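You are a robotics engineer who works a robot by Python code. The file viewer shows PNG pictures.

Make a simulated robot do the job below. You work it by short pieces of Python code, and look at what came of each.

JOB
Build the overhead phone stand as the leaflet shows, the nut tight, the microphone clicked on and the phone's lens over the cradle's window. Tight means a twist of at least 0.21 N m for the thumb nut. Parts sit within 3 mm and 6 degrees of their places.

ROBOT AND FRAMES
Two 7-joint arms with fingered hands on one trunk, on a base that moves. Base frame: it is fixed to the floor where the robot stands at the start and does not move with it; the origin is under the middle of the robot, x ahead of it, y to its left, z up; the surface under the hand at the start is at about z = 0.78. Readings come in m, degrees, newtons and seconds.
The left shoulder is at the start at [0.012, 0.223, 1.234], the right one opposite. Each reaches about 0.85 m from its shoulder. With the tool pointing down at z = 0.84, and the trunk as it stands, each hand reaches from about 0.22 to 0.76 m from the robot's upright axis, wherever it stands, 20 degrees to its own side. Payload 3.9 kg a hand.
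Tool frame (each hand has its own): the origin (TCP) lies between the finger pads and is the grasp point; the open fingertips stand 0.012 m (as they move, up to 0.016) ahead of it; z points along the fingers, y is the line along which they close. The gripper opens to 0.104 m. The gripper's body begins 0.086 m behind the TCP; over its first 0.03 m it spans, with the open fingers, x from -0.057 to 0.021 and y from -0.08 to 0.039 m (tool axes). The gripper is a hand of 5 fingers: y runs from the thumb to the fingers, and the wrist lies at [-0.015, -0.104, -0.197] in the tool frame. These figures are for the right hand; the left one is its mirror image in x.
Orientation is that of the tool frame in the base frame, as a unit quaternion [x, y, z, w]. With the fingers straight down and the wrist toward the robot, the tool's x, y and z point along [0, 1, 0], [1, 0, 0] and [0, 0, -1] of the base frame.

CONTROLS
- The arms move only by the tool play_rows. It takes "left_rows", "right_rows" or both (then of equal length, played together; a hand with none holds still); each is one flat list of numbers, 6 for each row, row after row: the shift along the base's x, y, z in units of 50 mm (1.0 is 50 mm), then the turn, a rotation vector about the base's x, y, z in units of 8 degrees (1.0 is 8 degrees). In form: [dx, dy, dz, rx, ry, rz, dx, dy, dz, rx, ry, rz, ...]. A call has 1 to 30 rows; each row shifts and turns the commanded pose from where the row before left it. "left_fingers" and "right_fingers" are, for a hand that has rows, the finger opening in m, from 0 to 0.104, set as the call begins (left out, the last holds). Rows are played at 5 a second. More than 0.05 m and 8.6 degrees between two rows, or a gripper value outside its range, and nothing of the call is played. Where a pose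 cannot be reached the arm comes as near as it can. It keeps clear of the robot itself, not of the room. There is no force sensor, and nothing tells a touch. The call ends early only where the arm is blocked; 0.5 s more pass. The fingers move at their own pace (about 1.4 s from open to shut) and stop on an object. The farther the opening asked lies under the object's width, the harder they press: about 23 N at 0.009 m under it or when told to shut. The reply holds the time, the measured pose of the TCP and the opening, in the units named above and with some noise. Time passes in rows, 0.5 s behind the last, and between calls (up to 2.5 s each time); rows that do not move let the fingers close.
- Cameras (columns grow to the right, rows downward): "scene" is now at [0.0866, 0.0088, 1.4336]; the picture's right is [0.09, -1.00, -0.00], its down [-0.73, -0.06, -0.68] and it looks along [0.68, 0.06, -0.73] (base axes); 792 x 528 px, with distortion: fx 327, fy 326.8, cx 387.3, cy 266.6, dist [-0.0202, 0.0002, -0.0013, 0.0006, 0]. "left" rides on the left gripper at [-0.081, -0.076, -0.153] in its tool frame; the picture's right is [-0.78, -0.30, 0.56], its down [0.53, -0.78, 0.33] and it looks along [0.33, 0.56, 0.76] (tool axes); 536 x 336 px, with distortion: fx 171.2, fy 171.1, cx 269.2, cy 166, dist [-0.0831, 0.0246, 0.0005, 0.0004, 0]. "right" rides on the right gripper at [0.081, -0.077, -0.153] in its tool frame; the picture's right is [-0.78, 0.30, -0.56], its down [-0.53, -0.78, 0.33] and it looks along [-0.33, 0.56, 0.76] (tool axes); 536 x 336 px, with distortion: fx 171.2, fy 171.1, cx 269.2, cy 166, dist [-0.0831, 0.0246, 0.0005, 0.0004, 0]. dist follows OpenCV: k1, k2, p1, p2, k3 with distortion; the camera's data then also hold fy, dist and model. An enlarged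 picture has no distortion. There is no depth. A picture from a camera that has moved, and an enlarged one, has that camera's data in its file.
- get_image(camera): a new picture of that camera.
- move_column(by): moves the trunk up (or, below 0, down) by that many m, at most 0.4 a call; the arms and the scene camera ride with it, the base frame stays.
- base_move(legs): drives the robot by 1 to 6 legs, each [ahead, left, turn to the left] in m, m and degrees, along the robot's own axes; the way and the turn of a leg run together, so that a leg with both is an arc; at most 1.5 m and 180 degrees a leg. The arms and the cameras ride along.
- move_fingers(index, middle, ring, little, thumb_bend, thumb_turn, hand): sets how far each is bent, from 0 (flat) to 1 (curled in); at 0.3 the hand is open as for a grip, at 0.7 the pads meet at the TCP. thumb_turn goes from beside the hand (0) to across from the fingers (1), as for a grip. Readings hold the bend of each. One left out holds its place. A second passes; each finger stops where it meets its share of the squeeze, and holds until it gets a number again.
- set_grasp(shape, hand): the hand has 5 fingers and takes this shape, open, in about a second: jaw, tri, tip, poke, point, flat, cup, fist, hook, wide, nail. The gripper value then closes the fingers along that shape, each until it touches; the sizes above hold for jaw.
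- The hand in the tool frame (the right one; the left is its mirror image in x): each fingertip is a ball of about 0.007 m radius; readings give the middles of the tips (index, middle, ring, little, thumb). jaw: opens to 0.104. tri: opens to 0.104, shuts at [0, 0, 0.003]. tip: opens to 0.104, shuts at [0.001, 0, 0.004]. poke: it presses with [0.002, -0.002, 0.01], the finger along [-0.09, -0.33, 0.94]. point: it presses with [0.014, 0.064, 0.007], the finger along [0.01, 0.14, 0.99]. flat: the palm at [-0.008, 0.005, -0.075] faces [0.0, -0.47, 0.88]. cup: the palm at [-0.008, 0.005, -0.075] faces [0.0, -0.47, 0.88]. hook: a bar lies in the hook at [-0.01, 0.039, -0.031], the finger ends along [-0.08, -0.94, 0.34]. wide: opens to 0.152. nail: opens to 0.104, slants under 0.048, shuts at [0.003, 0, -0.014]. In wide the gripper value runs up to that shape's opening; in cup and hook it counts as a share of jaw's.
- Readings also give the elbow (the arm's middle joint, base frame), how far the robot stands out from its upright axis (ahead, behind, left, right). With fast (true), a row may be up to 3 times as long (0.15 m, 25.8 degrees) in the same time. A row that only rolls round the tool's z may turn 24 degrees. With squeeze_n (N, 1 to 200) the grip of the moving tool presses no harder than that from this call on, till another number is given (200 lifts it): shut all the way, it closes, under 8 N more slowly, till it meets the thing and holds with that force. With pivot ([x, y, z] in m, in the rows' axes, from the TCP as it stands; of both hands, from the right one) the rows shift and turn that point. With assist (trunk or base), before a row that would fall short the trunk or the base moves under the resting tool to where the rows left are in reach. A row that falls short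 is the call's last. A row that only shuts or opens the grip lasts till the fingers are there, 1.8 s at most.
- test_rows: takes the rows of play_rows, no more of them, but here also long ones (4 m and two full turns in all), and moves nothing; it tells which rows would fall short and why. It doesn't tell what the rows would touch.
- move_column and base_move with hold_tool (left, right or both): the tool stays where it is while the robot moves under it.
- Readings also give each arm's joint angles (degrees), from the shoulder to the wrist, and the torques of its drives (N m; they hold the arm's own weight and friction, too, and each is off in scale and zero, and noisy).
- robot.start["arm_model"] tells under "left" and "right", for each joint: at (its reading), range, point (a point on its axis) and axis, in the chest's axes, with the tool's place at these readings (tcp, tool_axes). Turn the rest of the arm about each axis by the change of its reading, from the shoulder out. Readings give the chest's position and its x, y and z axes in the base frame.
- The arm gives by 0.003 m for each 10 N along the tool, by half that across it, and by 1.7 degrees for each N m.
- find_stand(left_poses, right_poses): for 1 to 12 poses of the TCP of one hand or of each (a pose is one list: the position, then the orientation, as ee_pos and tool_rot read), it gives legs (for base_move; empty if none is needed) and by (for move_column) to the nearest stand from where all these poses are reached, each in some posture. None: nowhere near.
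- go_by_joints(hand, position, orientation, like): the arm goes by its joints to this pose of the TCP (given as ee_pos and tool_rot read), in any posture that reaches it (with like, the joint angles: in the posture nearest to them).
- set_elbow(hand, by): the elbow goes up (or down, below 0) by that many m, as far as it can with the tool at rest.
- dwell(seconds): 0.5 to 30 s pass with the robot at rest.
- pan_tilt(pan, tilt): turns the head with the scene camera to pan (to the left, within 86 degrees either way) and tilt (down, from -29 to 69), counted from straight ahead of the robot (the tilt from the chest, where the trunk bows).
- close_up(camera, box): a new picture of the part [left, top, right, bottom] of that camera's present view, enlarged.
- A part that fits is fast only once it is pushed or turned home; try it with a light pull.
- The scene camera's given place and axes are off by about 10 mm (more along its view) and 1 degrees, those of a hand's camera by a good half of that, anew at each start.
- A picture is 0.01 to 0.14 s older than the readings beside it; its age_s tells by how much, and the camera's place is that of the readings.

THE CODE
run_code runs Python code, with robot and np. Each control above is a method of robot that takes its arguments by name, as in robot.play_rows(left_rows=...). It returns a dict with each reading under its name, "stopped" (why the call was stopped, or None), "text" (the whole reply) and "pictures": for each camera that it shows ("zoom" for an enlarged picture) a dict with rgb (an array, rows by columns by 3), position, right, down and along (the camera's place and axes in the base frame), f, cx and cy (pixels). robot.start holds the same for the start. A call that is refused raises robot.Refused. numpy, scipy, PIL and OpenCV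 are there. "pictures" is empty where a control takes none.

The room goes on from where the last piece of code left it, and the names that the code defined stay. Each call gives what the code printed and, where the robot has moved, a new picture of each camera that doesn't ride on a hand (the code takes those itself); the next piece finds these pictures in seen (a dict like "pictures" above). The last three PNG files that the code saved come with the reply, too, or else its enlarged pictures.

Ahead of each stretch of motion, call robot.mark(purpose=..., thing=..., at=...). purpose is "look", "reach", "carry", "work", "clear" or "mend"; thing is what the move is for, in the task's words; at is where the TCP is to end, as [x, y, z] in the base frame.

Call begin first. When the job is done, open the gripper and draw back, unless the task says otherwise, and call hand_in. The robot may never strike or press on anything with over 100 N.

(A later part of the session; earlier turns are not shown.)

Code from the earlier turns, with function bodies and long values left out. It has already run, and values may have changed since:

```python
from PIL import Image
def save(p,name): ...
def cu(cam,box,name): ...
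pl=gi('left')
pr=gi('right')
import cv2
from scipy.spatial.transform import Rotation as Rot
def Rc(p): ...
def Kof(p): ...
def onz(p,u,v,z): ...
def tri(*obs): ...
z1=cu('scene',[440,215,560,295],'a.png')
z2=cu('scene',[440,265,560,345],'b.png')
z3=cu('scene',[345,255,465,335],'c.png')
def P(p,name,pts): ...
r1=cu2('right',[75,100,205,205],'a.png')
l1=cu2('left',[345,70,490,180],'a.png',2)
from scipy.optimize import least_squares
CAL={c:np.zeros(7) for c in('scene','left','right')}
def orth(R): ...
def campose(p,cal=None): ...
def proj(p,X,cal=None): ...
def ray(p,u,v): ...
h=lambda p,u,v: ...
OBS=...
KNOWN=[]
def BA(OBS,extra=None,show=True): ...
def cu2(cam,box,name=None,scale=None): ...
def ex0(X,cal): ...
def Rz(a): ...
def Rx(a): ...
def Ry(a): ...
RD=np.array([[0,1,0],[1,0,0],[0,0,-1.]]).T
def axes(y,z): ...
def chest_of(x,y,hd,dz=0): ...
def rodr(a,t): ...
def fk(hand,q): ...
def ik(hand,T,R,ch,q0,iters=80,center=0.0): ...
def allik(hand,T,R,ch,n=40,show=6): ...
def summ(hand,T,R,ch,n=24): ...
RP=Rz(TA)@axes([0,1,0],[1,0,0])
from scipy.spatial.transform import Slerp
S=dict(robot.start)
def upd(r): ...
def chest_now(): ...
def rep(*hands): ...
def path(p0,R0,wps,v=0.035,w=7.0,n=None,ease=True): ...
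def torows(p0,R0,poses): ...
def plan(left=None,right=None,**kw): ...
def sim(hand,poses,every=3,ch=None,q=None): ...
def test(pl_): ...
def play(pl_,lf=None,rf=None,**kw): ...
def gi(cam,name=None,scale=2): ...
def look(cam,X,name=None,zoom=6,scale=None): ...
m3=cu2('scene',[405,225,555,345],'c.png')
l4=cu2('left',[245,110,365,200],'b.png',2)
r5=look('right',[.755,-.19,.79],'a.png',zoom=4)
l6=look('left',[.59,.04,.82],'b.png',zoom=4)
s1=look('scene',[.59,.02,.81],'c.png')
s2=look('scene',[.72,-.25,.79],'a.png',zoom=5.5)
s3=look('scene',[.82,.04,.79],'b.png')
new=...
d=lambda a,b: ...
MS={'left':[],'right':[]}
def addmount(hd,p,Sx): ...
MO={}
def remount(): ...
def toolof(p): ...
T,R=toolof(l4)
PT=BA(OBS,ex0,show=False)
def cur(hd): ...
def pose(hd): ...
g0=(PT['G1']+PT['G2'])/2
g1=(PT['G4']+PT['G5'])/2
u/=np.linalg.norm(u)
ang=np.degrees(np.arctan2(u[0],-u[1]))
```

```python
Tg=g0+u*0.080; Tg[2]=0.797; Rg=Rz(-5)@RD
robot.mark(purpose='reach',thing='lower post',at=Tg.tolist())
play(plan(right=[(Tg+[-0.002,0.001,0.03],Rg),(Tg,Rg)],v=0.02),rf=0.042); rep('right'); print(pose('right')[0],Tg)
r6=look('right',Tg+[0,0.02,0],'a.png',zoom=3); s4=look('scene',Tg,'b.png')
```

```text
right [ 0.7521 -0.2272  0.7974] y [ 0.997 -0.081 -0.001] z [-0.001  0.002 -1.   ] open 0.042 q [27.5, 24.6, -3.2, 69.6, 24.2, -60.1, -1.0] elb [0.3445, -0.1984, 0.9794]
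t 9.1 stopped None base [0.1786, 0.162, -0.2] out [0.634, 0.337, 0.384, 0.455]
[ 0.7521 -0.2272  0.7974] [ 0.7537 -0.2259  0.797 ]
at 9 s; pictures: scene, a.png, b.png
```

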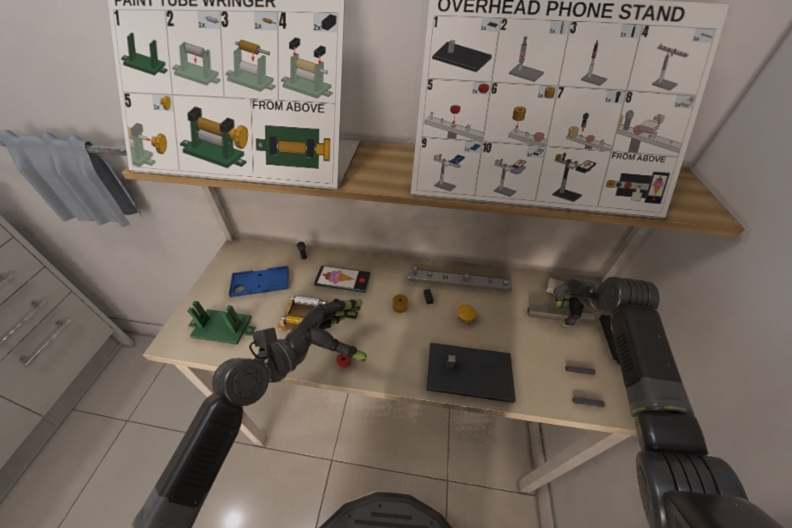

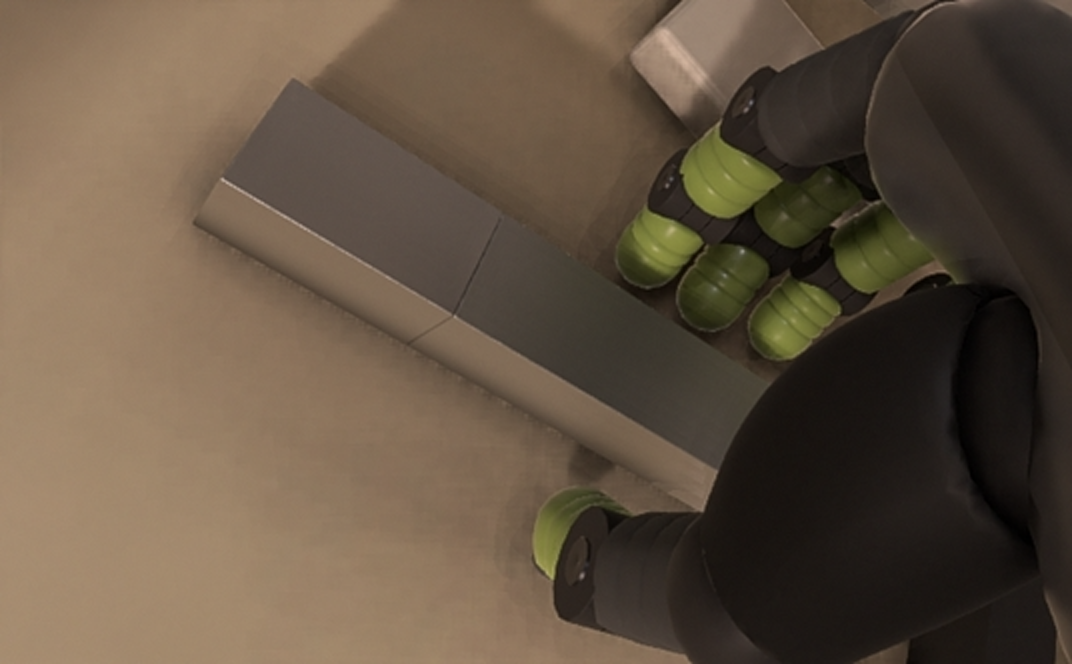

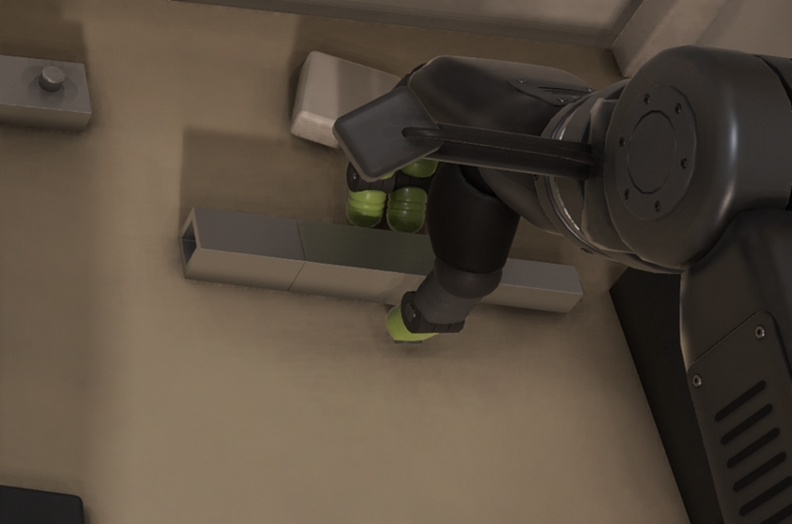

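```python
from scipy.ndimage import map_coordinates, gaussian_filter
# ---- primitives in the object frame
def seg(a,b,n1=None,n2=None,n=12,trim=0.08): return ('seg',np.array(a,float),np.array(b,float),n1,n2,n,trim)
def box(lo,hi,n=12,skip=()):
    lo=np.array(lo,float);hi=np.array(hi,float);out=[('solid',lo,hi)]
    for k in range(3):
        i,j=[a for a in range(3) if a!=k]
        for si in(0,1):
            for sj in(0,1):
                tags={'xyz'[i]+'-+'[si],'xyz'[j]+'-+'[sj]}
                if tags&set(skip): continue
                a=np.zeros(3);a[i]=(lo,hi)[si][i];a[j]=(lo,hi)[sj][j];b=a.copy();a[k]=lo[k];b[k]=hi[k]
                n1=np.eye(3)[i]*(2*si-1);n2=np.eye(3)[j]*(2*sj-1); out.append(seg(a,b,n1,n2,n if np.isscalar(n) else n[k]))
    return out
def rect(c,hx,hy,up=1,n=8):
    c=np.array(c,float);q=[c+[sx*hx,sy*hy,0] for sx,sy in((-1,-1),(1,-1),(1,1),(-1,1))];N=np.array([0,0,up*1.])
    return [seg(q[i],q[(i+1)%4],N,N,n) for i in range(4)]
def circ(c,r,up=1,side=True,n=32): return [('circ',np.array(c,float),r,up,side,n)]
def sil(c,r,z0,z1,n=10): return [('sil',np.array([c[0],c[1],0.]),r,z0,z1,n)]
def cyl(c,r,z0,z1,n=10,top=True,bot=True):
    return sil(c,r,z0,z1,n)+(circ([c[0],c[1],z1],r,1) if top else [])+(circ([c[0],c[1],z0],r,-1) if bot else [])
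def samples(prims,o,occl=True):
    Ps=[];Ts=[];Vs=[];sol=[]
    for q in prims:
        if q[0]=='solid': sol.append(q[1:]); continue
        if q[0]=='seg':
            _,a,b,n1,n2,n,tr=q; t=np.linspace(tr,1-tr,n)[:,None]; P_=a+(b-a)*t; T_=np.tile((b-a)/np.linalg.norm(b-a),(n,1))
            d=o-P_; d/=np.linalg.norm(d,axis=1)[:,None]
            V=np.ones(n,bool) if n1 is None else np.maximum(d@n1,d@n2)>0.04
        elif q[0]=='circ':
            _,c,r,up,side,n=q; a=np.arange(n)*2*np.pi/n; rad=np.c_[np.cos(a),np.sin(a),0*a]; P_=c+r*rad; T_=np.c_[-np.sin(a),np.cos(a),0*a]
            d=o-P_; d/=np.linalg.norm(d,axis=1)[:,None]; V=(d[:,2]*up>0.04)|(side&((d*rad).sum(1)>0.1))
        else:
            _,c,r,z0,z1,n=q; d=(o-c)[:2];D=np.linalg.norm(d);a0=np.arctan2(d[1],d[0]);b=np.arccos(min(1,r/D));zs=np.linspace(z0,z1,n+2)[1:-1]
            P_=np.array([[c[0]+r*np.cos(a0+s_*b),c[1]+r*np.sin(a0+s_*b),z] for s_ in(-1,1) for z in zs]);T_=np.tile([0,0,1.],(2*n,1));V=np.ones(2*n,bool)
        Ps.append(P_);Ts.append(T_);Vs.append(V)
    P_=np.vstack(Ps);T_=np.vstack(Ts);V=np.concatenate(Vs)
    if occl:
        d=o-P_
        for lo,hi in sol:
            with np.errstate(divide='ignore',invalid='ignore'):
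                t1=(lo+3e-4-P_)/d;t2=(hi-3e-4-P_)/d
            tn=np.nanmax(np.minimum(t1,t2),1);tf=np.nanmin(np.maximum(t1,t2),1); V&=~((tf>tn)&(tf>1e-4)&(tn<1))
    return P_,T_,V
def wsamp(p,prims,T,R,occl=True):
    o=campose(p)[0]; P_,T_,V=samples(prims,R.T@(o-T),occl); return P_@R.T+T,T_@R.T,V
def prep(p):
    if '_g' not in p:
        im=np.sqrt(p['rgb'].astype(np.float32)+4); p['_g']=[gaussian_filter(im[...,c],0.8) for c in range(3)]
        r_,g_,b_=[p['rgb'][...,c].astype(float) for c in range(3)]
        p['_m']=cv2.dilate(((g_>r_*1.08+2)&(g_>b_*1.5)).astype(np.uint8),np.ones((7,7),np.uint8))
    return p['_g']
def search(p,uv,nrm,w):
    G=prep(p); t=np.arange(-w-1,w+1.01,0.5); tg=np.c_[-nrm[:,1],nrm[:,0]]; prof=0
    prof=np.zeros((3,len(uv),len(t)))
    for k in(-2,-1,0,1,2):
        xy=uv[:,None,:]+nrm[:,None,:]*t[None,:,None]+k*tg[:,None,:]
        for c in range(3): prof[c]+=map_coordinates(G[c],[xy[...,1],xy[...,0]],order=1,mode='nearest')/5
    g=np.linalg.norm(prof[:,:,2:]-prof[:,:,:-2],axis=0); tt=t[1:-1]
    pk=np.zeros_like(g,bool); pk[:,1:-1]=(g[:,1:-1]>=g[:,:-2])&(g[:,1:-1]>=g[:,2:])
    sc=np.where(pk,np.sqrt(g)*np.exp(-0.5*(tt/(0.7*w))**2),0); i=np.clip(sc.argmax(1),1,len(tt)-2); r=np.arange(len(uv))
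    a,b,c=g[r,i-1],g[r,i],g[r,i+1]; off=tt[i]+0.5*np.clip(0.5*(a-c)/np.minimum(a-2*b+c,-1e-9),-1,1)
    return off,np.where(sc.max(1)>0,b,0)
def efit(fn,x0,sig,pics,ws=(8,5,3,2.5),thr=0.12,mask=None,show=True):
    """fn(x,p)->(prims,T,R); priors sig about x0"""
    x0=np.array(x0,float);sig=np.array(sig,float);x=x0.copy()
    for w in ws:
        data=[]
        for p in pics:
            P_,T_,V=wsamp(p,*fn(x,p)); uv=proj(p,P_); tg=proj(p,P_+1e-4*T_)-uv; tg/=np.linalg.norm(tg,axis=1)[:,None]+1e-12; nrm=np.c_[-tg[:,1],tg[:,0]]
            H,W=p['rgb'].shape[:2]; V&=(uv[:,0]>4)&(uv[:,0]<W-5)&(uv[:,1]>4)&(uv[:,1]<H-5)
            off,st=search(p,uv,nrm,w); ii=np.clip(uv.round().astype(int),0,[W-1,H-1]); V&=(st>thr)&(p['_m'][ii[:,1],ii[:,0]]==0)
            for poly in p.get('ex',[]): V&=np.array([cv2.pointPolygonTest(np.array(poly,np.float32),(float(a),float(b)),False)<0 for a,b in uv])
            data.append((p,V,(uv+nrm*off[:,None])[V],nrm[V]))
        def res(y):
            xx=x0+y*sig; r=[y]
            for p,V,tgt,nrm in data:
                P_,_,_=wsamp(p,*fn(xx,p),occl=False); r.append(((proj(p,P_)[V]-tgt)*nrm).sum(1)/0.7*p.get('wt',1))
            return np.concatenate(r)
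        sol=least_squares(res,(x-x0)/sig,loss='cauchy',f_scale=max(1,w/3),max_nfev=12); x=x0+sol.x*sig
    r=res(sol.x)[len(x):]*0.7; k=0; info=[]
    for p,V,tgt,nrm in data:
        rr=r[k:k+V.sum()];k+=V.sum(); info.append((p['cam'],int(V.sum()),round(float(np.median(abs(rr))),2) if len(rr) else None))
    sd=np.sqrt(np.diag(np.linalg.pinv(sol.jac.T@sol.jac)))*sig
    if show: print('fit',info,'sd',sd)
    return x
def draw(p,items,name,scale=2,gain=1.0,crop=None):
    im=np.clip(255*(p['rgb']/255.)**(1/gain),0,255).astype(np.uint8)
    im=cv2.resize(im,None,fx=scale,fy=scale,interpolation=cv2.INTER_CUBIC)
    for k,(prims,T,R) in enumerate(items):
        P_,_,V=wsamp(p,prims,T,R)
        for a in (proj(p,P_)[V]+.5)*scale-.5:
            if abs(a).max()<5000: cv2.circle(im,(int(a[0]*16),int(a[1]*16)),20,[(255,0,0),(0,255,255),(255,255,0),(255,0,255)][k%4],-1,cv2.LINE_AA,4)
    if crop: im=im[crop[1]*scale:crop[3]*scale,crop[0]*scale:crop[2]*scale]
    if name: Image.fromarray(im).save(name)
    return im
def rv(x): return Rot.from_rotvec(np.radians(x)).as_matrix()
def postG(a=0.011,L=0.116,b=0.007,Lt=0.04,seam=0.042):
    m=box([-a,-a,0],[a,a,L],n=(8,8,30))+box([-b,-b,L],[b,b,L+Lt],n=(5,5,10),skip=('z-',))
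    m+=[q for q in box([-a,-a,0],[a,a,seam],n=8,skip=('z-',)) if q[0]=='seg' and abs(q[1][2]-q[2][2])<1e-9]
    return m
# lying post: object z along u, object y up
R0=np.array([np.cross([0,0,1],u),[0,0,1],u]).T; T0=np.r_[g0[:2],0.793]
fn=lambda x,p:(postG(x[4],x[5],x[6],x[7],x[8]),T0+x[:3],Rz(x[3])@R0)
x=efit(fn,[0,0,0,0,.011,.116,.007,.04,.042],[.003,.003,.003,2,.001,.003,.001,.003,.002],[r5,r6,s2,s4,z1,m3,l4]); print(x,T0+x[:3])
draw(r6,[fn(x,r6)],'a.png'); draw(s4,[fn(x,s4)],'b.png',scale=1); draw(r5,[fn(x,r5)],'c.png')
robot.mark(purpose='reach',thing='lower post',at=Tg.tolist())
def grip(hd,w,n=1,**kw):
    return upd(robot.play_rows(**{hd+'_rows':[0.]*6*n,hd+'_fingers':w},**kw))
grip('right',0.0); rep('right'); print(S['right_fingertips'],S['right_bend'])
```

```text
fit [('right', 170, 0.52), ('right', 120, 1.34), ('scene', 177, 0.22), ('scene', 163, 0.31), ('scene', 186, 0.35), ('scene', 168, 0.34), ('left', 167, 0.45)] sd [0.0001 0.     0.0001 0.0351 0.     0.0001 0.     0.0001 0.0001]
[-0.0006  0.     -0.0003  0.5504  0.0109  0.1148  0.0069  0.0388  0.0414] [ 0.7601 -0.1462  0.7927]
right [ 0.752  -0.2276  0.7973] y [ 0.997 -0.082 -0.001] z [-0.001  0.002 -1.   ] open 0.0179 q [27.5, 24.6, -3.2, 69.6, 24.2, -60.1, -1.0] elb [0.3445, -0.1984, 0.9794]
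t 10.6 stopped None base [0.1786, 0.162, -0.2] out [0.625, 0.336, 0.384, 0.455]
[[0.0064, 0.015, 0.0039], [-0.0111, 0.0142, 0.0041], [-0.0279, 0.0119, 0.0003], [-0.0424, 0.0125, -0.0118], [0.001, -0.0173, 0.0033]] [0.64, 0.65, 0.66, 0.68, 0.62, 1.0]
at 11 s; pictures: scene, a.png, b.png, c.png
```

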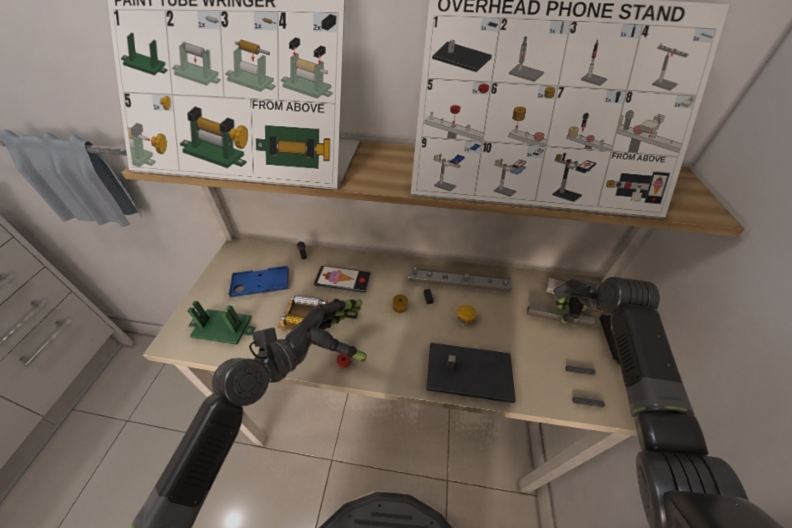

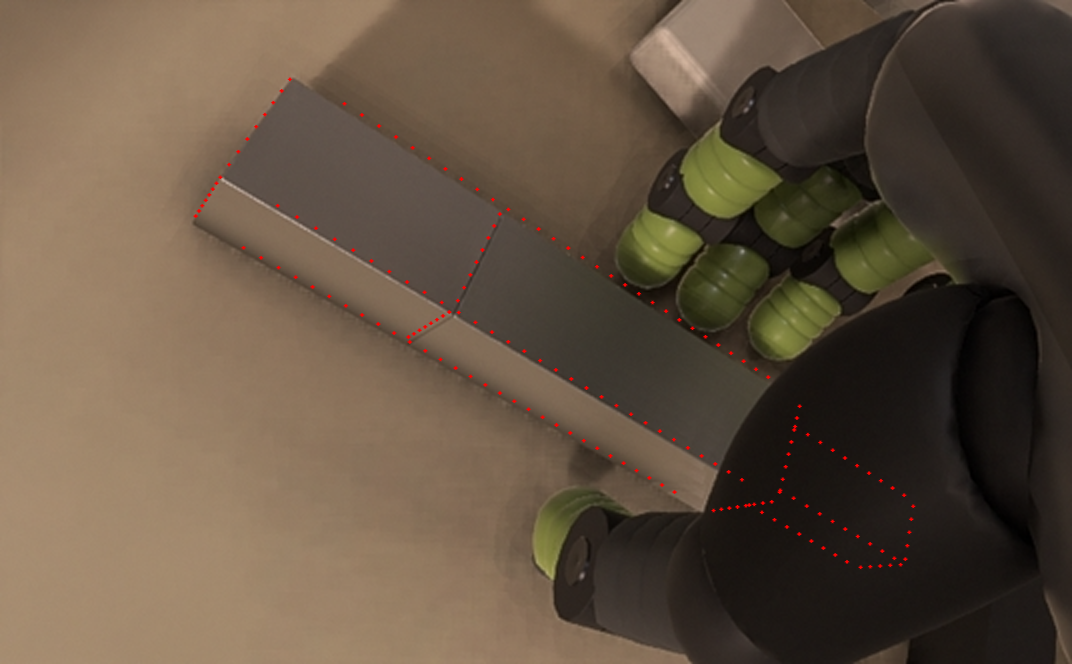

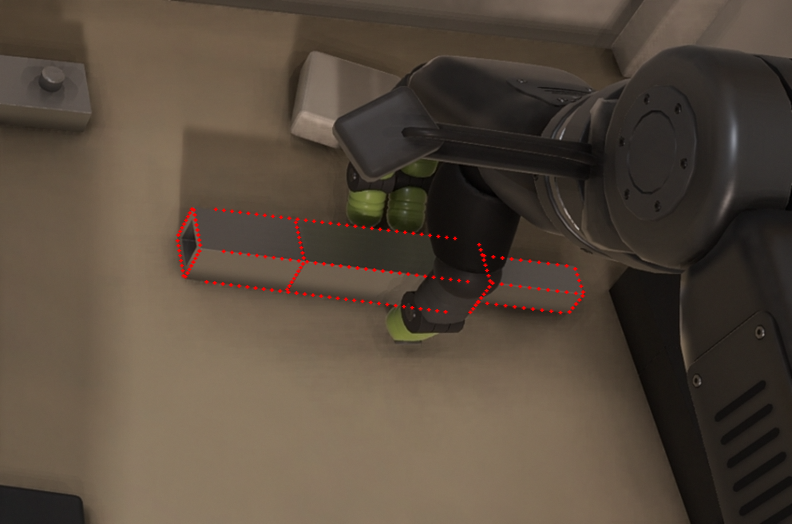

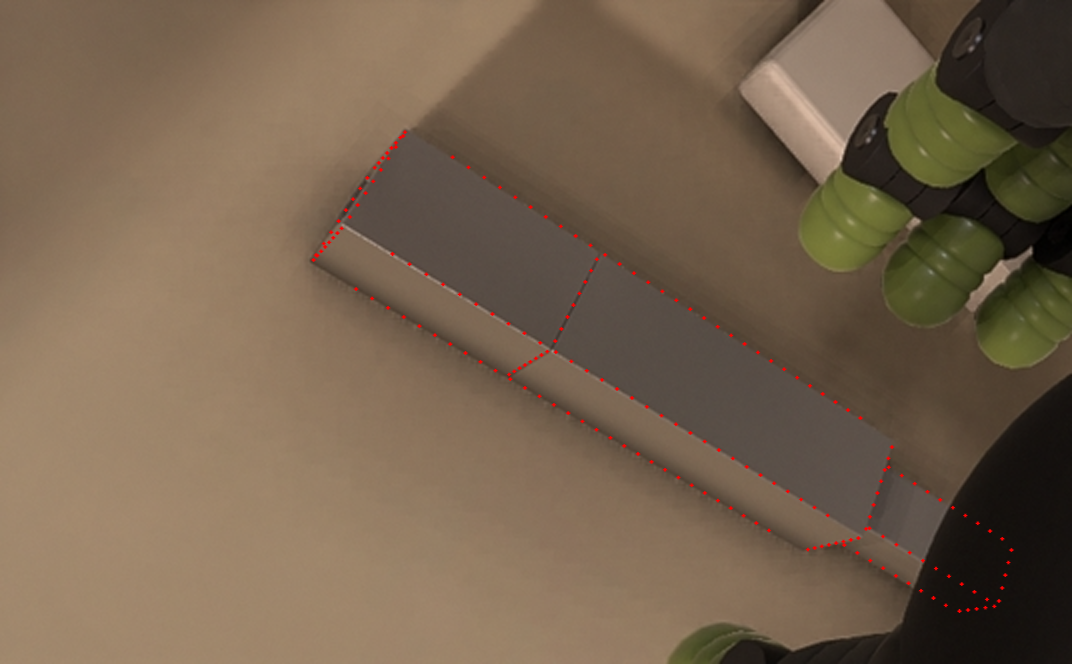

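```python
PG=postG(.0109,.1148,.0069,.039,.0414)
Tp=T0+x[:3]; Rp=Rz(x[3])@R0
r7=look('right',Tg+[0,0.03,0],None,zoom=3.5); s5=look('scene',Tg)
def fit6(prims,T,R,pics,sp=.002,sr=3,ws=(10,6,3,2.5),**kw):
    sp=np.ones(3)*sp; sr=np.ones(3)*sr
    x=efit(lambda x,p:(prims,T+x[:3],rv(x[3:])@R),np.zeros(6),np.r_[sp,sr],pics,ws=ws,**kw); print('  d',(x[:3]*1000).round(2),x[3:].round(2))
    return T+x[:3],rv(x[3:])@R
Tp2,Rp2=fit6(PG,Tp,Rp,[r7,s5],sp=.004,sr=4,ws=(16,10,6,3,2.5))
draw(r7,[(PG,Tp2,Rp2)],'a.png')
Th,Rh=toolof(r7); inT=Rh.T@(Tp2-Th); inR=Rh.T@Rp2; print('in hand',inT,inR)
def baseM(y0,y1,hx,hp,b):
    return box([-hx,y0,-.012],[hx,y1,0],n=(14,22,2),skip=('z-',))+box([-b,-b,0],[b,b,hp-0.001],n=(6,6,10))
fn=lambda x,p:(baseM(*x[4:]),x[:3],Rz(x[3]))
xb=efit(fn,[.5913,.0591,.794,-4.3,-.135,.044,.054,.041,.0069],[.002,.002,.002,1,.003,.003,.003,.002,.0005],[s1,l6,z3,m3,r1,l1,l4]); print(xb)
draw(s1,[fn(xb,0)],'b.png',scale=1,gain=1.6); draw(l6,[fn(xb,0)],'c.png',gain=1.5)
```

```text
fit [('right', 108, 0.56), ('scene', 154, 0.77)] sd [0.0001 0.0001 0.0002 0.1664 0.2618 0.1118]
  d [ 4.61 -0.23  0.47] [-0.35  0.09 -5.64]
in hand [0.0819 0.006  0.0042] [[-0.0936  0.0078 -0.9956]
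 [ 0.9956  0.0004 -0.0936]
 [-0.0003 -1.     -0.0078]]
fit [('scene', 139, 0.35), ('left', 135, 0.53), ('scene', 136, 0.47), ('scene', 136, 0.21), ('right', 142, 0.45), ('left', 138, 0.4), ('left', 105, 0.74)] sd [0.0001 0.     0.0001 0.0343 0.0001 0.0001 0.     0.0001 0.    ]
[ 0.5915  0.059   0.7939 -4.3584 -0.1346  0.0451  0.0547  0.0412  0.007 ]
at 11 s; pictures: a.png, b.png, c.png
```

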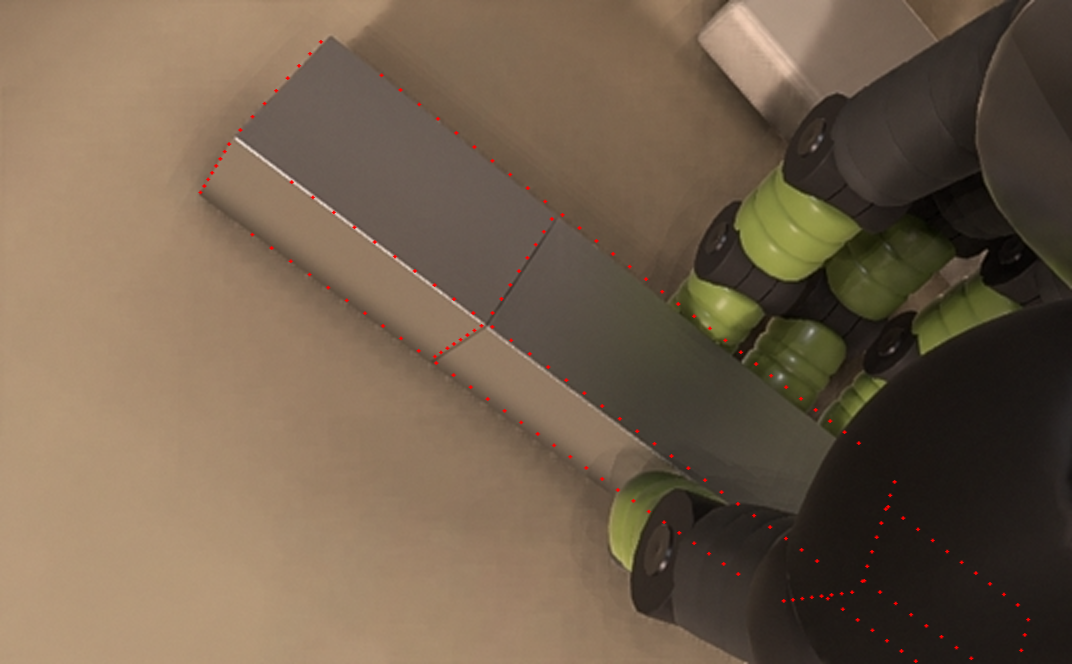

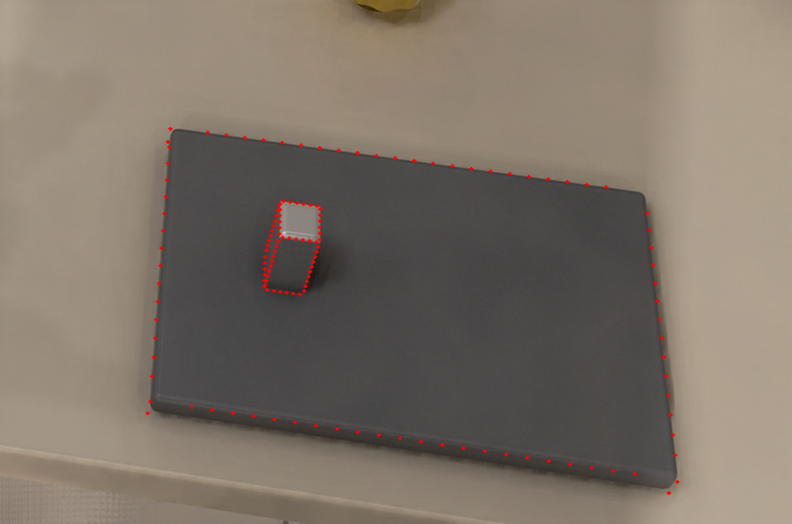

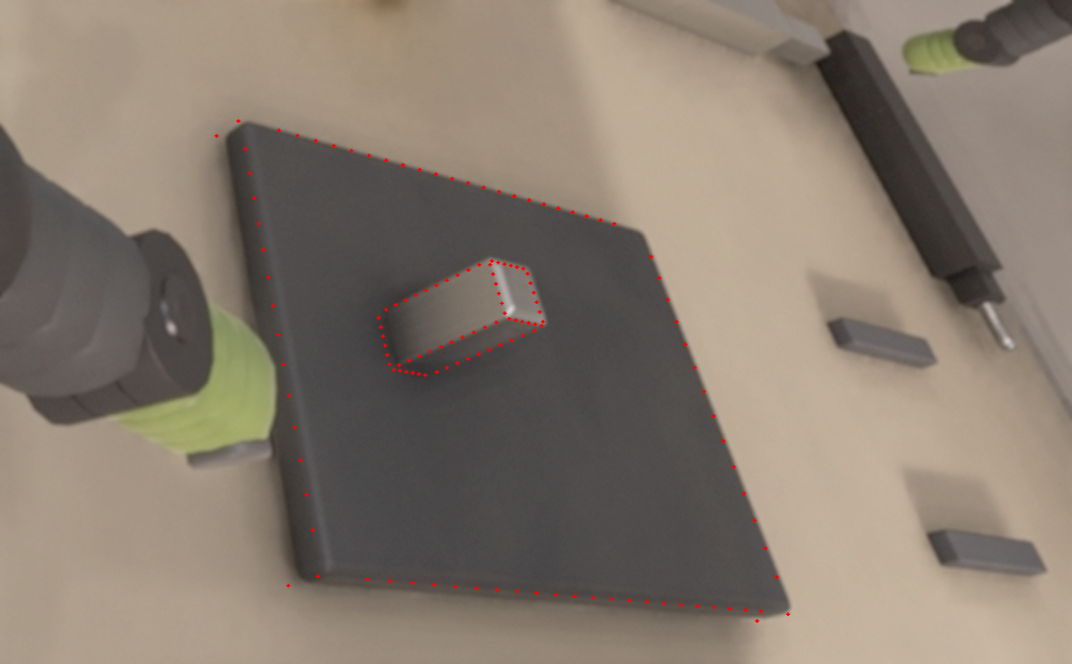

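```python
PEG=np.array([0.5915,0.059,0.7953]); YB=-4.36
def toolfor(Tobj,Robj,inT,inR):
    Rt=Robj@inR.T; return Tobj-Rt@inT,Rt
def nearest(Robj,inR,Rwant,n=4):
    return min([Robj@Rz(360/n*k) for k in range(n)],key=lambda R:Rot.from_matrix(R@inR.T@Rwant.T).magnitude())
def sl(R0,R1,t): return Slerp([0,1],Rot.from_matrix(np.array([R0,R1])))(t).as_matrix()
Ro=nearest(Rz(YB),inR,RP)
Tt,Rt=toolfor(PEG+[0,0,0.055],Ro,inT,inR); print(Tt,Rt)
T_,R_=pose('right')
pl_=plan(right=[(T_+[-0.004,0.002,0.04],R_),([0.66,-0.11,0.925],sl(R_,Rt,.42)),(Tt+[0.004,-0.015,0.015],sl(R_,Rt,.93)),(Tt,Rt)])
sim('right',pl_['right'],2); r=test(pl_)
if 'every row is in reach' in r['text']:
    robot.mark(purpose='carry',thing='lower post',at=Tt.tolist())
    play(pl_); rep('right')
    r8=look('right',PEG+[0,0,0.055],'a.png',zoom=4); l7=look('left',PEG+[0,0,0.075],'b.png',zoom=4.5); s6=look('scene',PEG+[0,0,0.1],'c.png')
```

```text
[0.588  0.061  0.9325] [[-0.0149  0.0753  0.997 ]
 [-0.0928  0.9928 -0.0764]
 [-0.9956 -0.0936 -0.0078]]
0 [ 0.751 -0.227  0.816] [ 28.  25.  -3.  72.  24. -63.  -0.] err 0.0 elbow [ 0.35 -0.2   0.98] wrist [ 0.65 -0.23  1.01]
2 [ 0.739 -0.218  0.86 ] [ 24.  28.  -4.  85.  23. -66.  -1.] err 0.0 elbow [ 0.33 -0.21  0.97] wrist [ 0.62 -0.22  1.05]
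4 [ 0.716 -0.19   0.889] [ 17.  30.  -5. 100.  20. -65.  -3.] err 0.0 elbow [ 0.29 -0.22  0.96] wrist [ 0.57 -0.18  1.06]
6 [ 0.688 -0.154  0.91 ] [ 10.  31.  -8. 112.  13. -62.  -5.] err 0.0 elbow [ 0.26 -0.23  0.96] wrist [ 0.53 -0.14  1.06]
8 [ 0.664 -0.117  0.923] [  3.  31. -12. 121.   5. -56.  -8.] err 0.0 elbow [ 0.23 -0.23  0.95] wrist [ 0.48 -0.11  1.06]
10 [ 0.646 -0.084  0.931] [ -1.  32. -17. 126.  -4. -50. -12.] err 0.0 elbow [ 0.2  -0.23  0.95] wrist [ 0.45 -0.08  1.04]
12 [ 0.629 -0.049  0.938] [ -5.  32. -21. 128. -13. -42. -16.] err 0.0 elbow [ 0.18 -0.23  0.95] wrist [ 0.42 -0.06  1.03]
14 [ 0.614 -0.014  0.943] [ -8.  32. -26. 129. -22. -35. -21.] err 0.0 elbow [ 0.17 -0.23  0.95] wrist [ 0.4  -0.04  1.01]
16 [0.601 0.02  0.946] [ -9.  33. -31. 128. -29. -28. -26.] err 0.0 elbow [ 0.17 -0.23  0.95] wrist [ 0.39 -0.03  0.99]
18 [0.591 0.048 0.947] [ -8.  35. -35. 127. -35. -21. -31.] err 0.0 elbow [ 0.17 -0.24  0.96] wrist [ 0.38 -0.03  0.98]
20 [0.588 0.061 0.932] [ -8.  35. -36. 123. -39. -15. -33.] err 0.0 elbow [ 0.17 -0.24  0.96] wrist [ 0.38 -0.03  0.96]
every row is in reach
right fingertips at the last pose, as now bent (base frame): [[0.593, 0.076, 0.925], [0.593, 0.076, 0.942], [0.59, 0.076, 0.959], [0.578, 0.078, 0.974], [0.59, 0.044, 0.933]]
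right [0.5898 0.0608 0.9344] y [ 0.076  0.994 -0.083] z [ 0.997 -0.076 -0.004] open 0.0146 q [-8.5, 34.5, -35.1, 122.8, -39.9, -14.0, -32.0] elb [0.1658, -0.2358, 0.9588]
t 15.8 stopped None base [0.1786, 0.162, -0.2] out [0.488, 0.337, 0.384, 0.476]
at 16 s; pictures: scene, a.png, b.png, c.png
```

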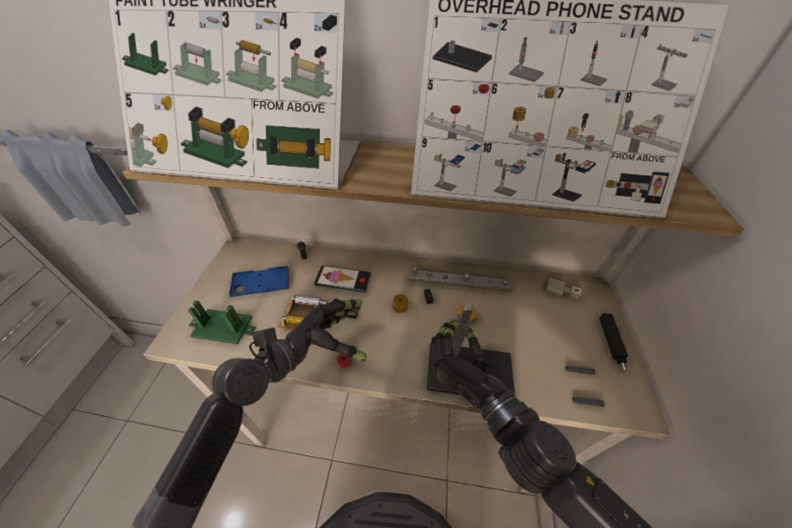

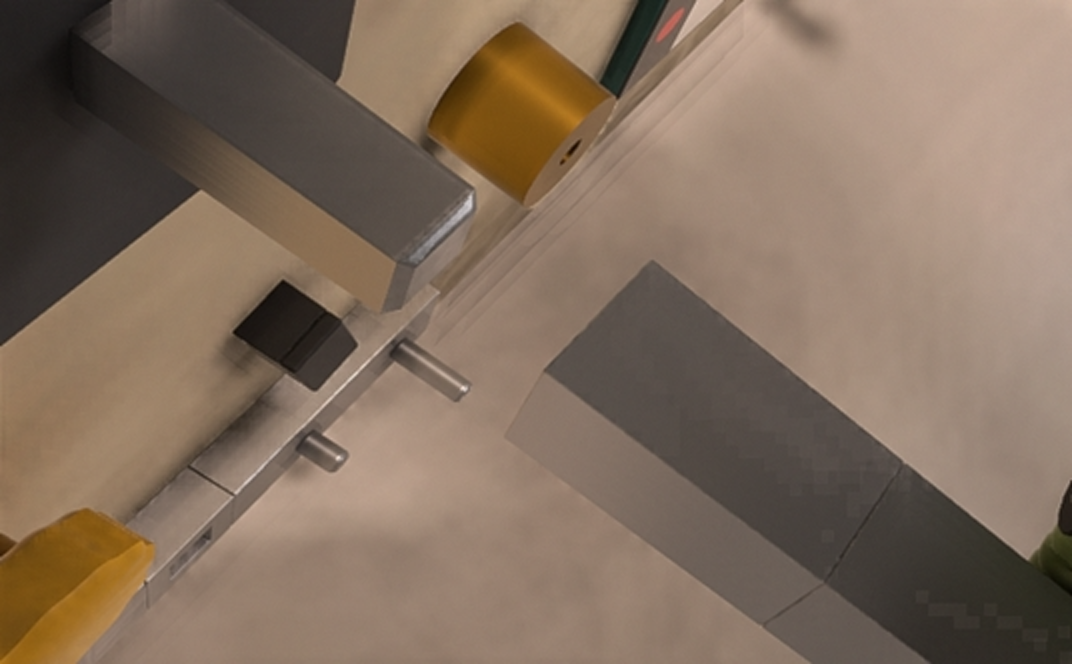

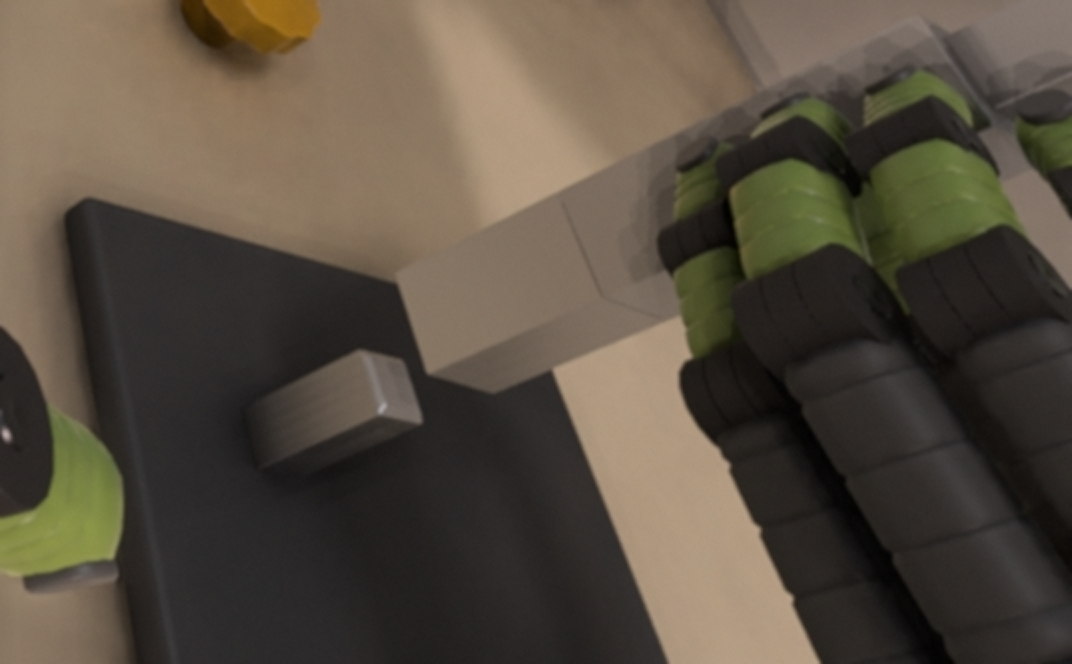

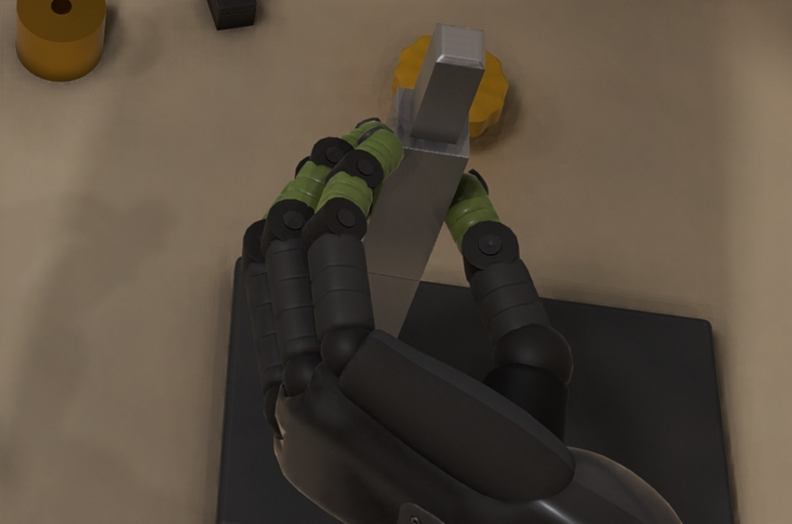

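```python
PEGM=box([-.007,-.007,0],[.007,.007,.0388],n=(8,8,24),skip=('z-','z+'))+rect([0,0,.04],.0058,.0058)
Th,Rh=toolof(r8)
print('pred', {n:(proj(r8,PT[n])*2+.5).round(0).tolist() for n in('peg','whole','pin1','bhole','btn')})
Tk,Rk=fit6(PEGM,PEG,Rz(YB),[r8,l7],sp=[.002,.002,.001],sr=[.05,.05,.3],ws=(12,6,3,2.5))
Tq,Rq=fit6(PG,Th+Rh@inT,Rh@inR,[r8,l7,s6],sp=.003,sr=3,ws=(16,10,6,3,2.5))
print(Tk,Tq,'tilt',np.degrees(Rot.from_matrix(Rq@Ro.T).as_rotvec()))
draw(r8,[(PEGM,Tk,Rk),(PG,Tq,Rq)],'a.png');draw(l7,[(PEGM,Tk,Rk),(PG,Tq,Rq)],'b.png');draw(s6,[(PG,Tq,Rq)],'c.png',scale=1)
```

```text
pred {'peg': [450.0, 259.0], 'whole': [573.0, 153.0], 'pin1': [464.0, 391.0], 'bhole': [191.0, 552.0], 'btn': [671.0, 26.0]}
fit [('right', 98, 0.13), ('left', 82, 0.33)] sd [0.     0.     0.     0.0614 0.0575 0.1763]
  d [-0.85 -1.14 -0.98] [-0.02  0.02  0.19]
fit [('right', 78, 0.35), ('left', 103, 0.86), ('scene', 122, 0.91)] sd [0.0001 0.0001 0.0001 0.0354 0.0535 0.1791]
  d [1.46 1.07 0.49] [ 0.85  0.28 -0.62]
[0.5906 0.0579 0.7943] [0.5951 0.0608 0.8527] tilt [ 1.4357  0.0342 -0.6097]
at 16 s; pictures: a.png, b.png, c.png
```

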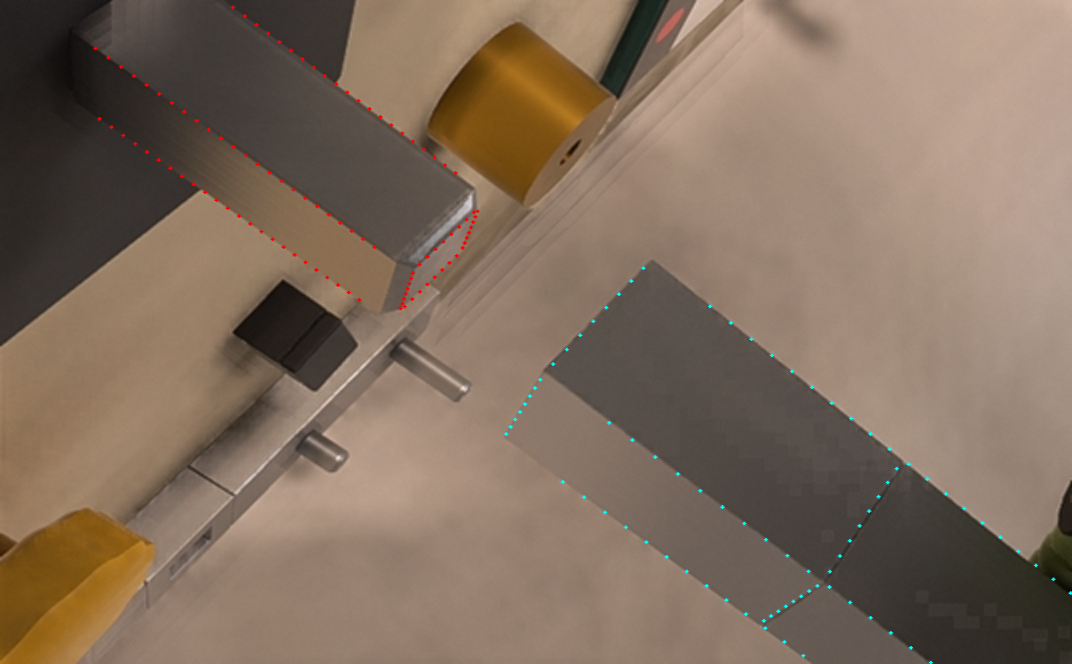

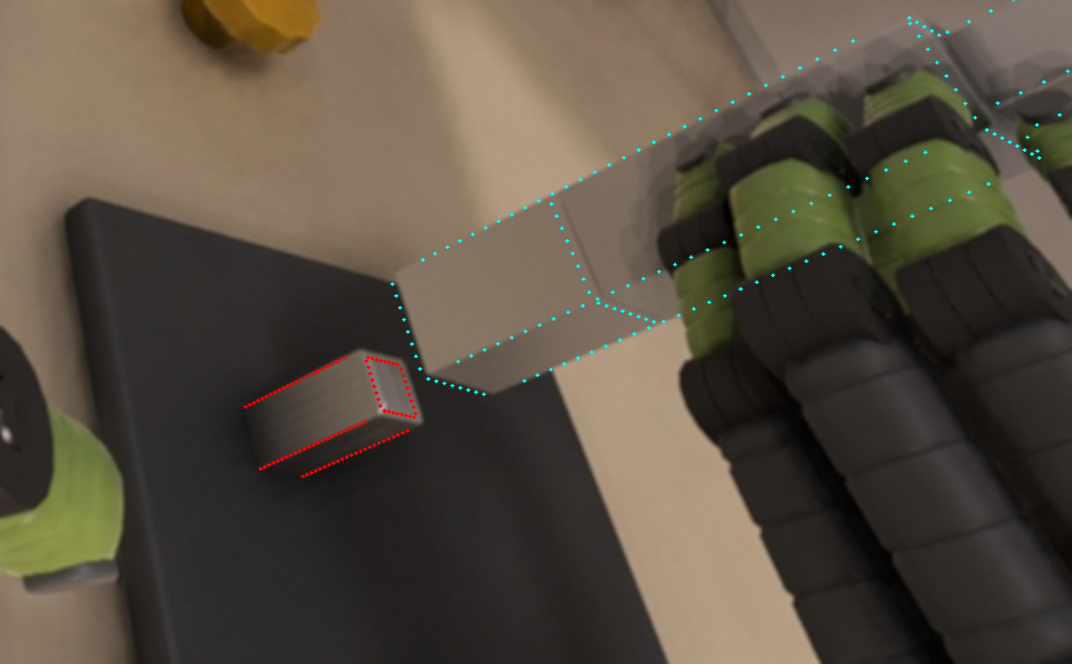

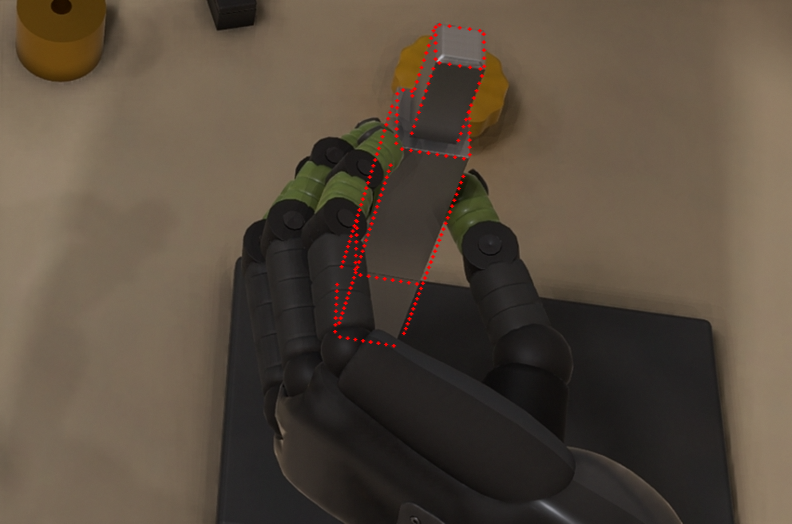

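```python
def relfit(A,B,pics,sA=(.001,.001,.001,.05,.05,.3),sB=(.003,.003,.003,3,3,3),sc=.001,ws=(10,6,3,2.5),names=None,gain=1.0):
    """A,B=(prims,T,R); each picture gets its own small shift"""
    n=len(pics); ids={id(p):i for i,p in enumerate(pics)}
    def objs(x,p=None):
        s_=x[12+3*ids[id(p)]:15+3*ids[id(p)]] if p is not None else 0
        return [(A[0],A[1]+x[:3]+s_,rv(x[3:6])@A[2]),(B[0],B[1]+x[6:9]+s_,rv(x[9:12])@B[2])]
    x=efit(objs,np.zeros(12+3*n),np.r_[sA,sB,np.ones(3*n)*sc],pics,ws=ws,show=False)
    print('shifts',(x[12:].reshape(-1,3)*1000).round(1).tolist(),LAST)
    if names:
        for p,nm in zip(pics,names): draw(p,objs(x,p),nm,scale=1 if p['cam']=='scene' else 2,gain=gain)
    a,b=objs(x); return a,b
def wsamp(p,prims,T,R,occl=True):
    o=campose(p)[0]; P_,T_,V=samples(prims,R.T@(o-T),occl); return P_@R.T+T,T_@R.T,V
def msamp(p,objs,occl=True):
    if not isinstance(objs,list): objs=[objs]
    L=[list(wsamp(p,*ob,occl=occl)) for ob in objs]
    if occl and len(objs)>1:
        o=campose(p)[0]
        for i,l in enumerate(L):
            for j,(prims,T,R) in enumerate(objs):
                if i==j: continue
                P_=(l[0]-T)@R; d=R.T@(o-T)-P_
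                for q in prims:
                    if q[0]!='solid': continue
                    with np.errstate(divide='ignore',invalid='ignore'):
                        t1=(q[1]-3e-4-P_)/d;t2=(q[2]+3e-4-P_)/d
                    tn=np.nanmax(np.minimum(t1,t2),1);tf=np.nanmin(np.maximum(t1,t2),1); l[2]=l[2]&~((tf>tn)&(tf>1e-4)&(tn<1))
    return [np.concatenate([l[k] for l in L]) for k in range(3)]
def efit(fn,x0,sig,pics,ws=(8,5,3,2.5),thr=0.12,show=True):
    global LAST
    x0=np.array(x0,float);sig=np.array(sig,float);x=x0.copy()
    for w in ws:
        data=[]
        for p in pics:
            P_,T_,V=msamp(p,fn(x,p)); uv=proj(p,P_); tg=proj(p,P_+1e-4*T_)-uv; tg/=np.linalg.norm(tg,axis=1)[:,None]+1e-12; nrm=np.c_[-tg[:,1],tg[:,0]]
            H,W=p['rgb'].shape[:2]; V&=(uv[:,0]>4)&(uv[:,0]<W-5)&(uv[:,1]>4)&(uv[:,1]<H-5)
            off,st=search(p,uv,nrm,w); ii=np.clip(uv.round().astype(int),0,[W-1,H-1]); V&=(st>thr)&(p['_m'][ii[:,1],ii[:,0]]==0)
            for poly in p.get('ex',[]): V&=np.array([cv2.pointPolygonTest(np.array(poly,np.float32),(float(a),float(b)),False)<0 for a,b in uv])
            data.append((p,V,(uv+nrm*off[:,None])[V],nrm[V]))
        def res(y):
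            xx=x0+y*sig; r=[]
            for p,V,tgt,nrm in data:
                P_,_,_=msamp(p,fn(xx,p),occl=False); r.append(((proj(p,P_)[V]-tgt)*nrm).sum(1))
            return np.concatenate(r)
        y=(x-x0)/sig; c=max(0.7,w/4)
        for it in range(4):
            r=res(y)
            if it in(0,2): J=np.array([(res(y+1e-2*e)-r)/1e-2 for e in np.eye(len(y))]).T
            wt=1/(1+(r/c)**2)/1.5**2; Hs=J.T@(J*wt[:,None])+np.eye(len(y)); y=y-np.linalg.solve(Hs,J.T@(wt*r)+y)
        x=x0+y*sig
    r=res(y); k=0; LAST=[]
    for p,V,tgt,nrm in data:
        rr=r[k:k+V.sum()];k+=V.sum(); LAST.append((p['cam'],int(V.sum()),round(float(np.median(abs(rr))),2) if len(rr) else None))
    if show: print('fit',LAST,'sd',np.sqrt(np.diag(np.linalg.inv(Hs)))*sig)
    return x
def exc(p,poly,scale=2): p.setdefault('ex',[]).append((np.array(poly)/scale).tolist())
old=(r8['position'],l7['position'],s6['position'])
r8=look('right',PEG+[0,0,0.055],zoom=4); l7=look('left',PEG+[0,0,0.075],zoom=4.5); s6=look('scene',PEG+[0,0,0.1])
print([a-b['position'] for a,b in zip(old,(r8,l7,s6))])
exc(l7,[(650,230),(690,130),(920,60),(1072,80),(1072,664),(760,664)]); exc(s6,[(240,230),(370,110),(408,140),(370,260),(380,330),(580,450),(580,524),(270,524)],1)
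A,B=relfit((PEGM,Tk,Rk),(PG,Tq,Rq),[r8,l7,s6],names=['a.png','b.png','c.png'])
print(A[1],B[1],'off mm',((B[1]-A[1])*1000).round(2),'rot',np.degrees(Rot.from_matrix(B[2]@Ro.T).as_rotvec()),np.degrees(Rot.from_matrix(A[2]@Rz(YB).T).as_rotvec()))
```

```text
[array([0., 0., 0.]), array([0., 0., 0.]), array([0., 0., 0.])]
shifts [[-0.3, -0.5, -0.7], [-0.2, 0.2, 1.1], [0.5, 0.8, 0.3]] [('right', 176, 0.2), ('left', 189, 0.29), ('scene', 108, 0.27)]
[0.5907 0.0582 0.7951] [0.5953 0.0613 0.8533] off mm [ 4.56  3.11 58.22] rot [ 1.9453 -0.4076 -0.8087] [-0.0249  0.0226  0.218 ]
at 16 s; pictures: a.png, b.png, c.png
```

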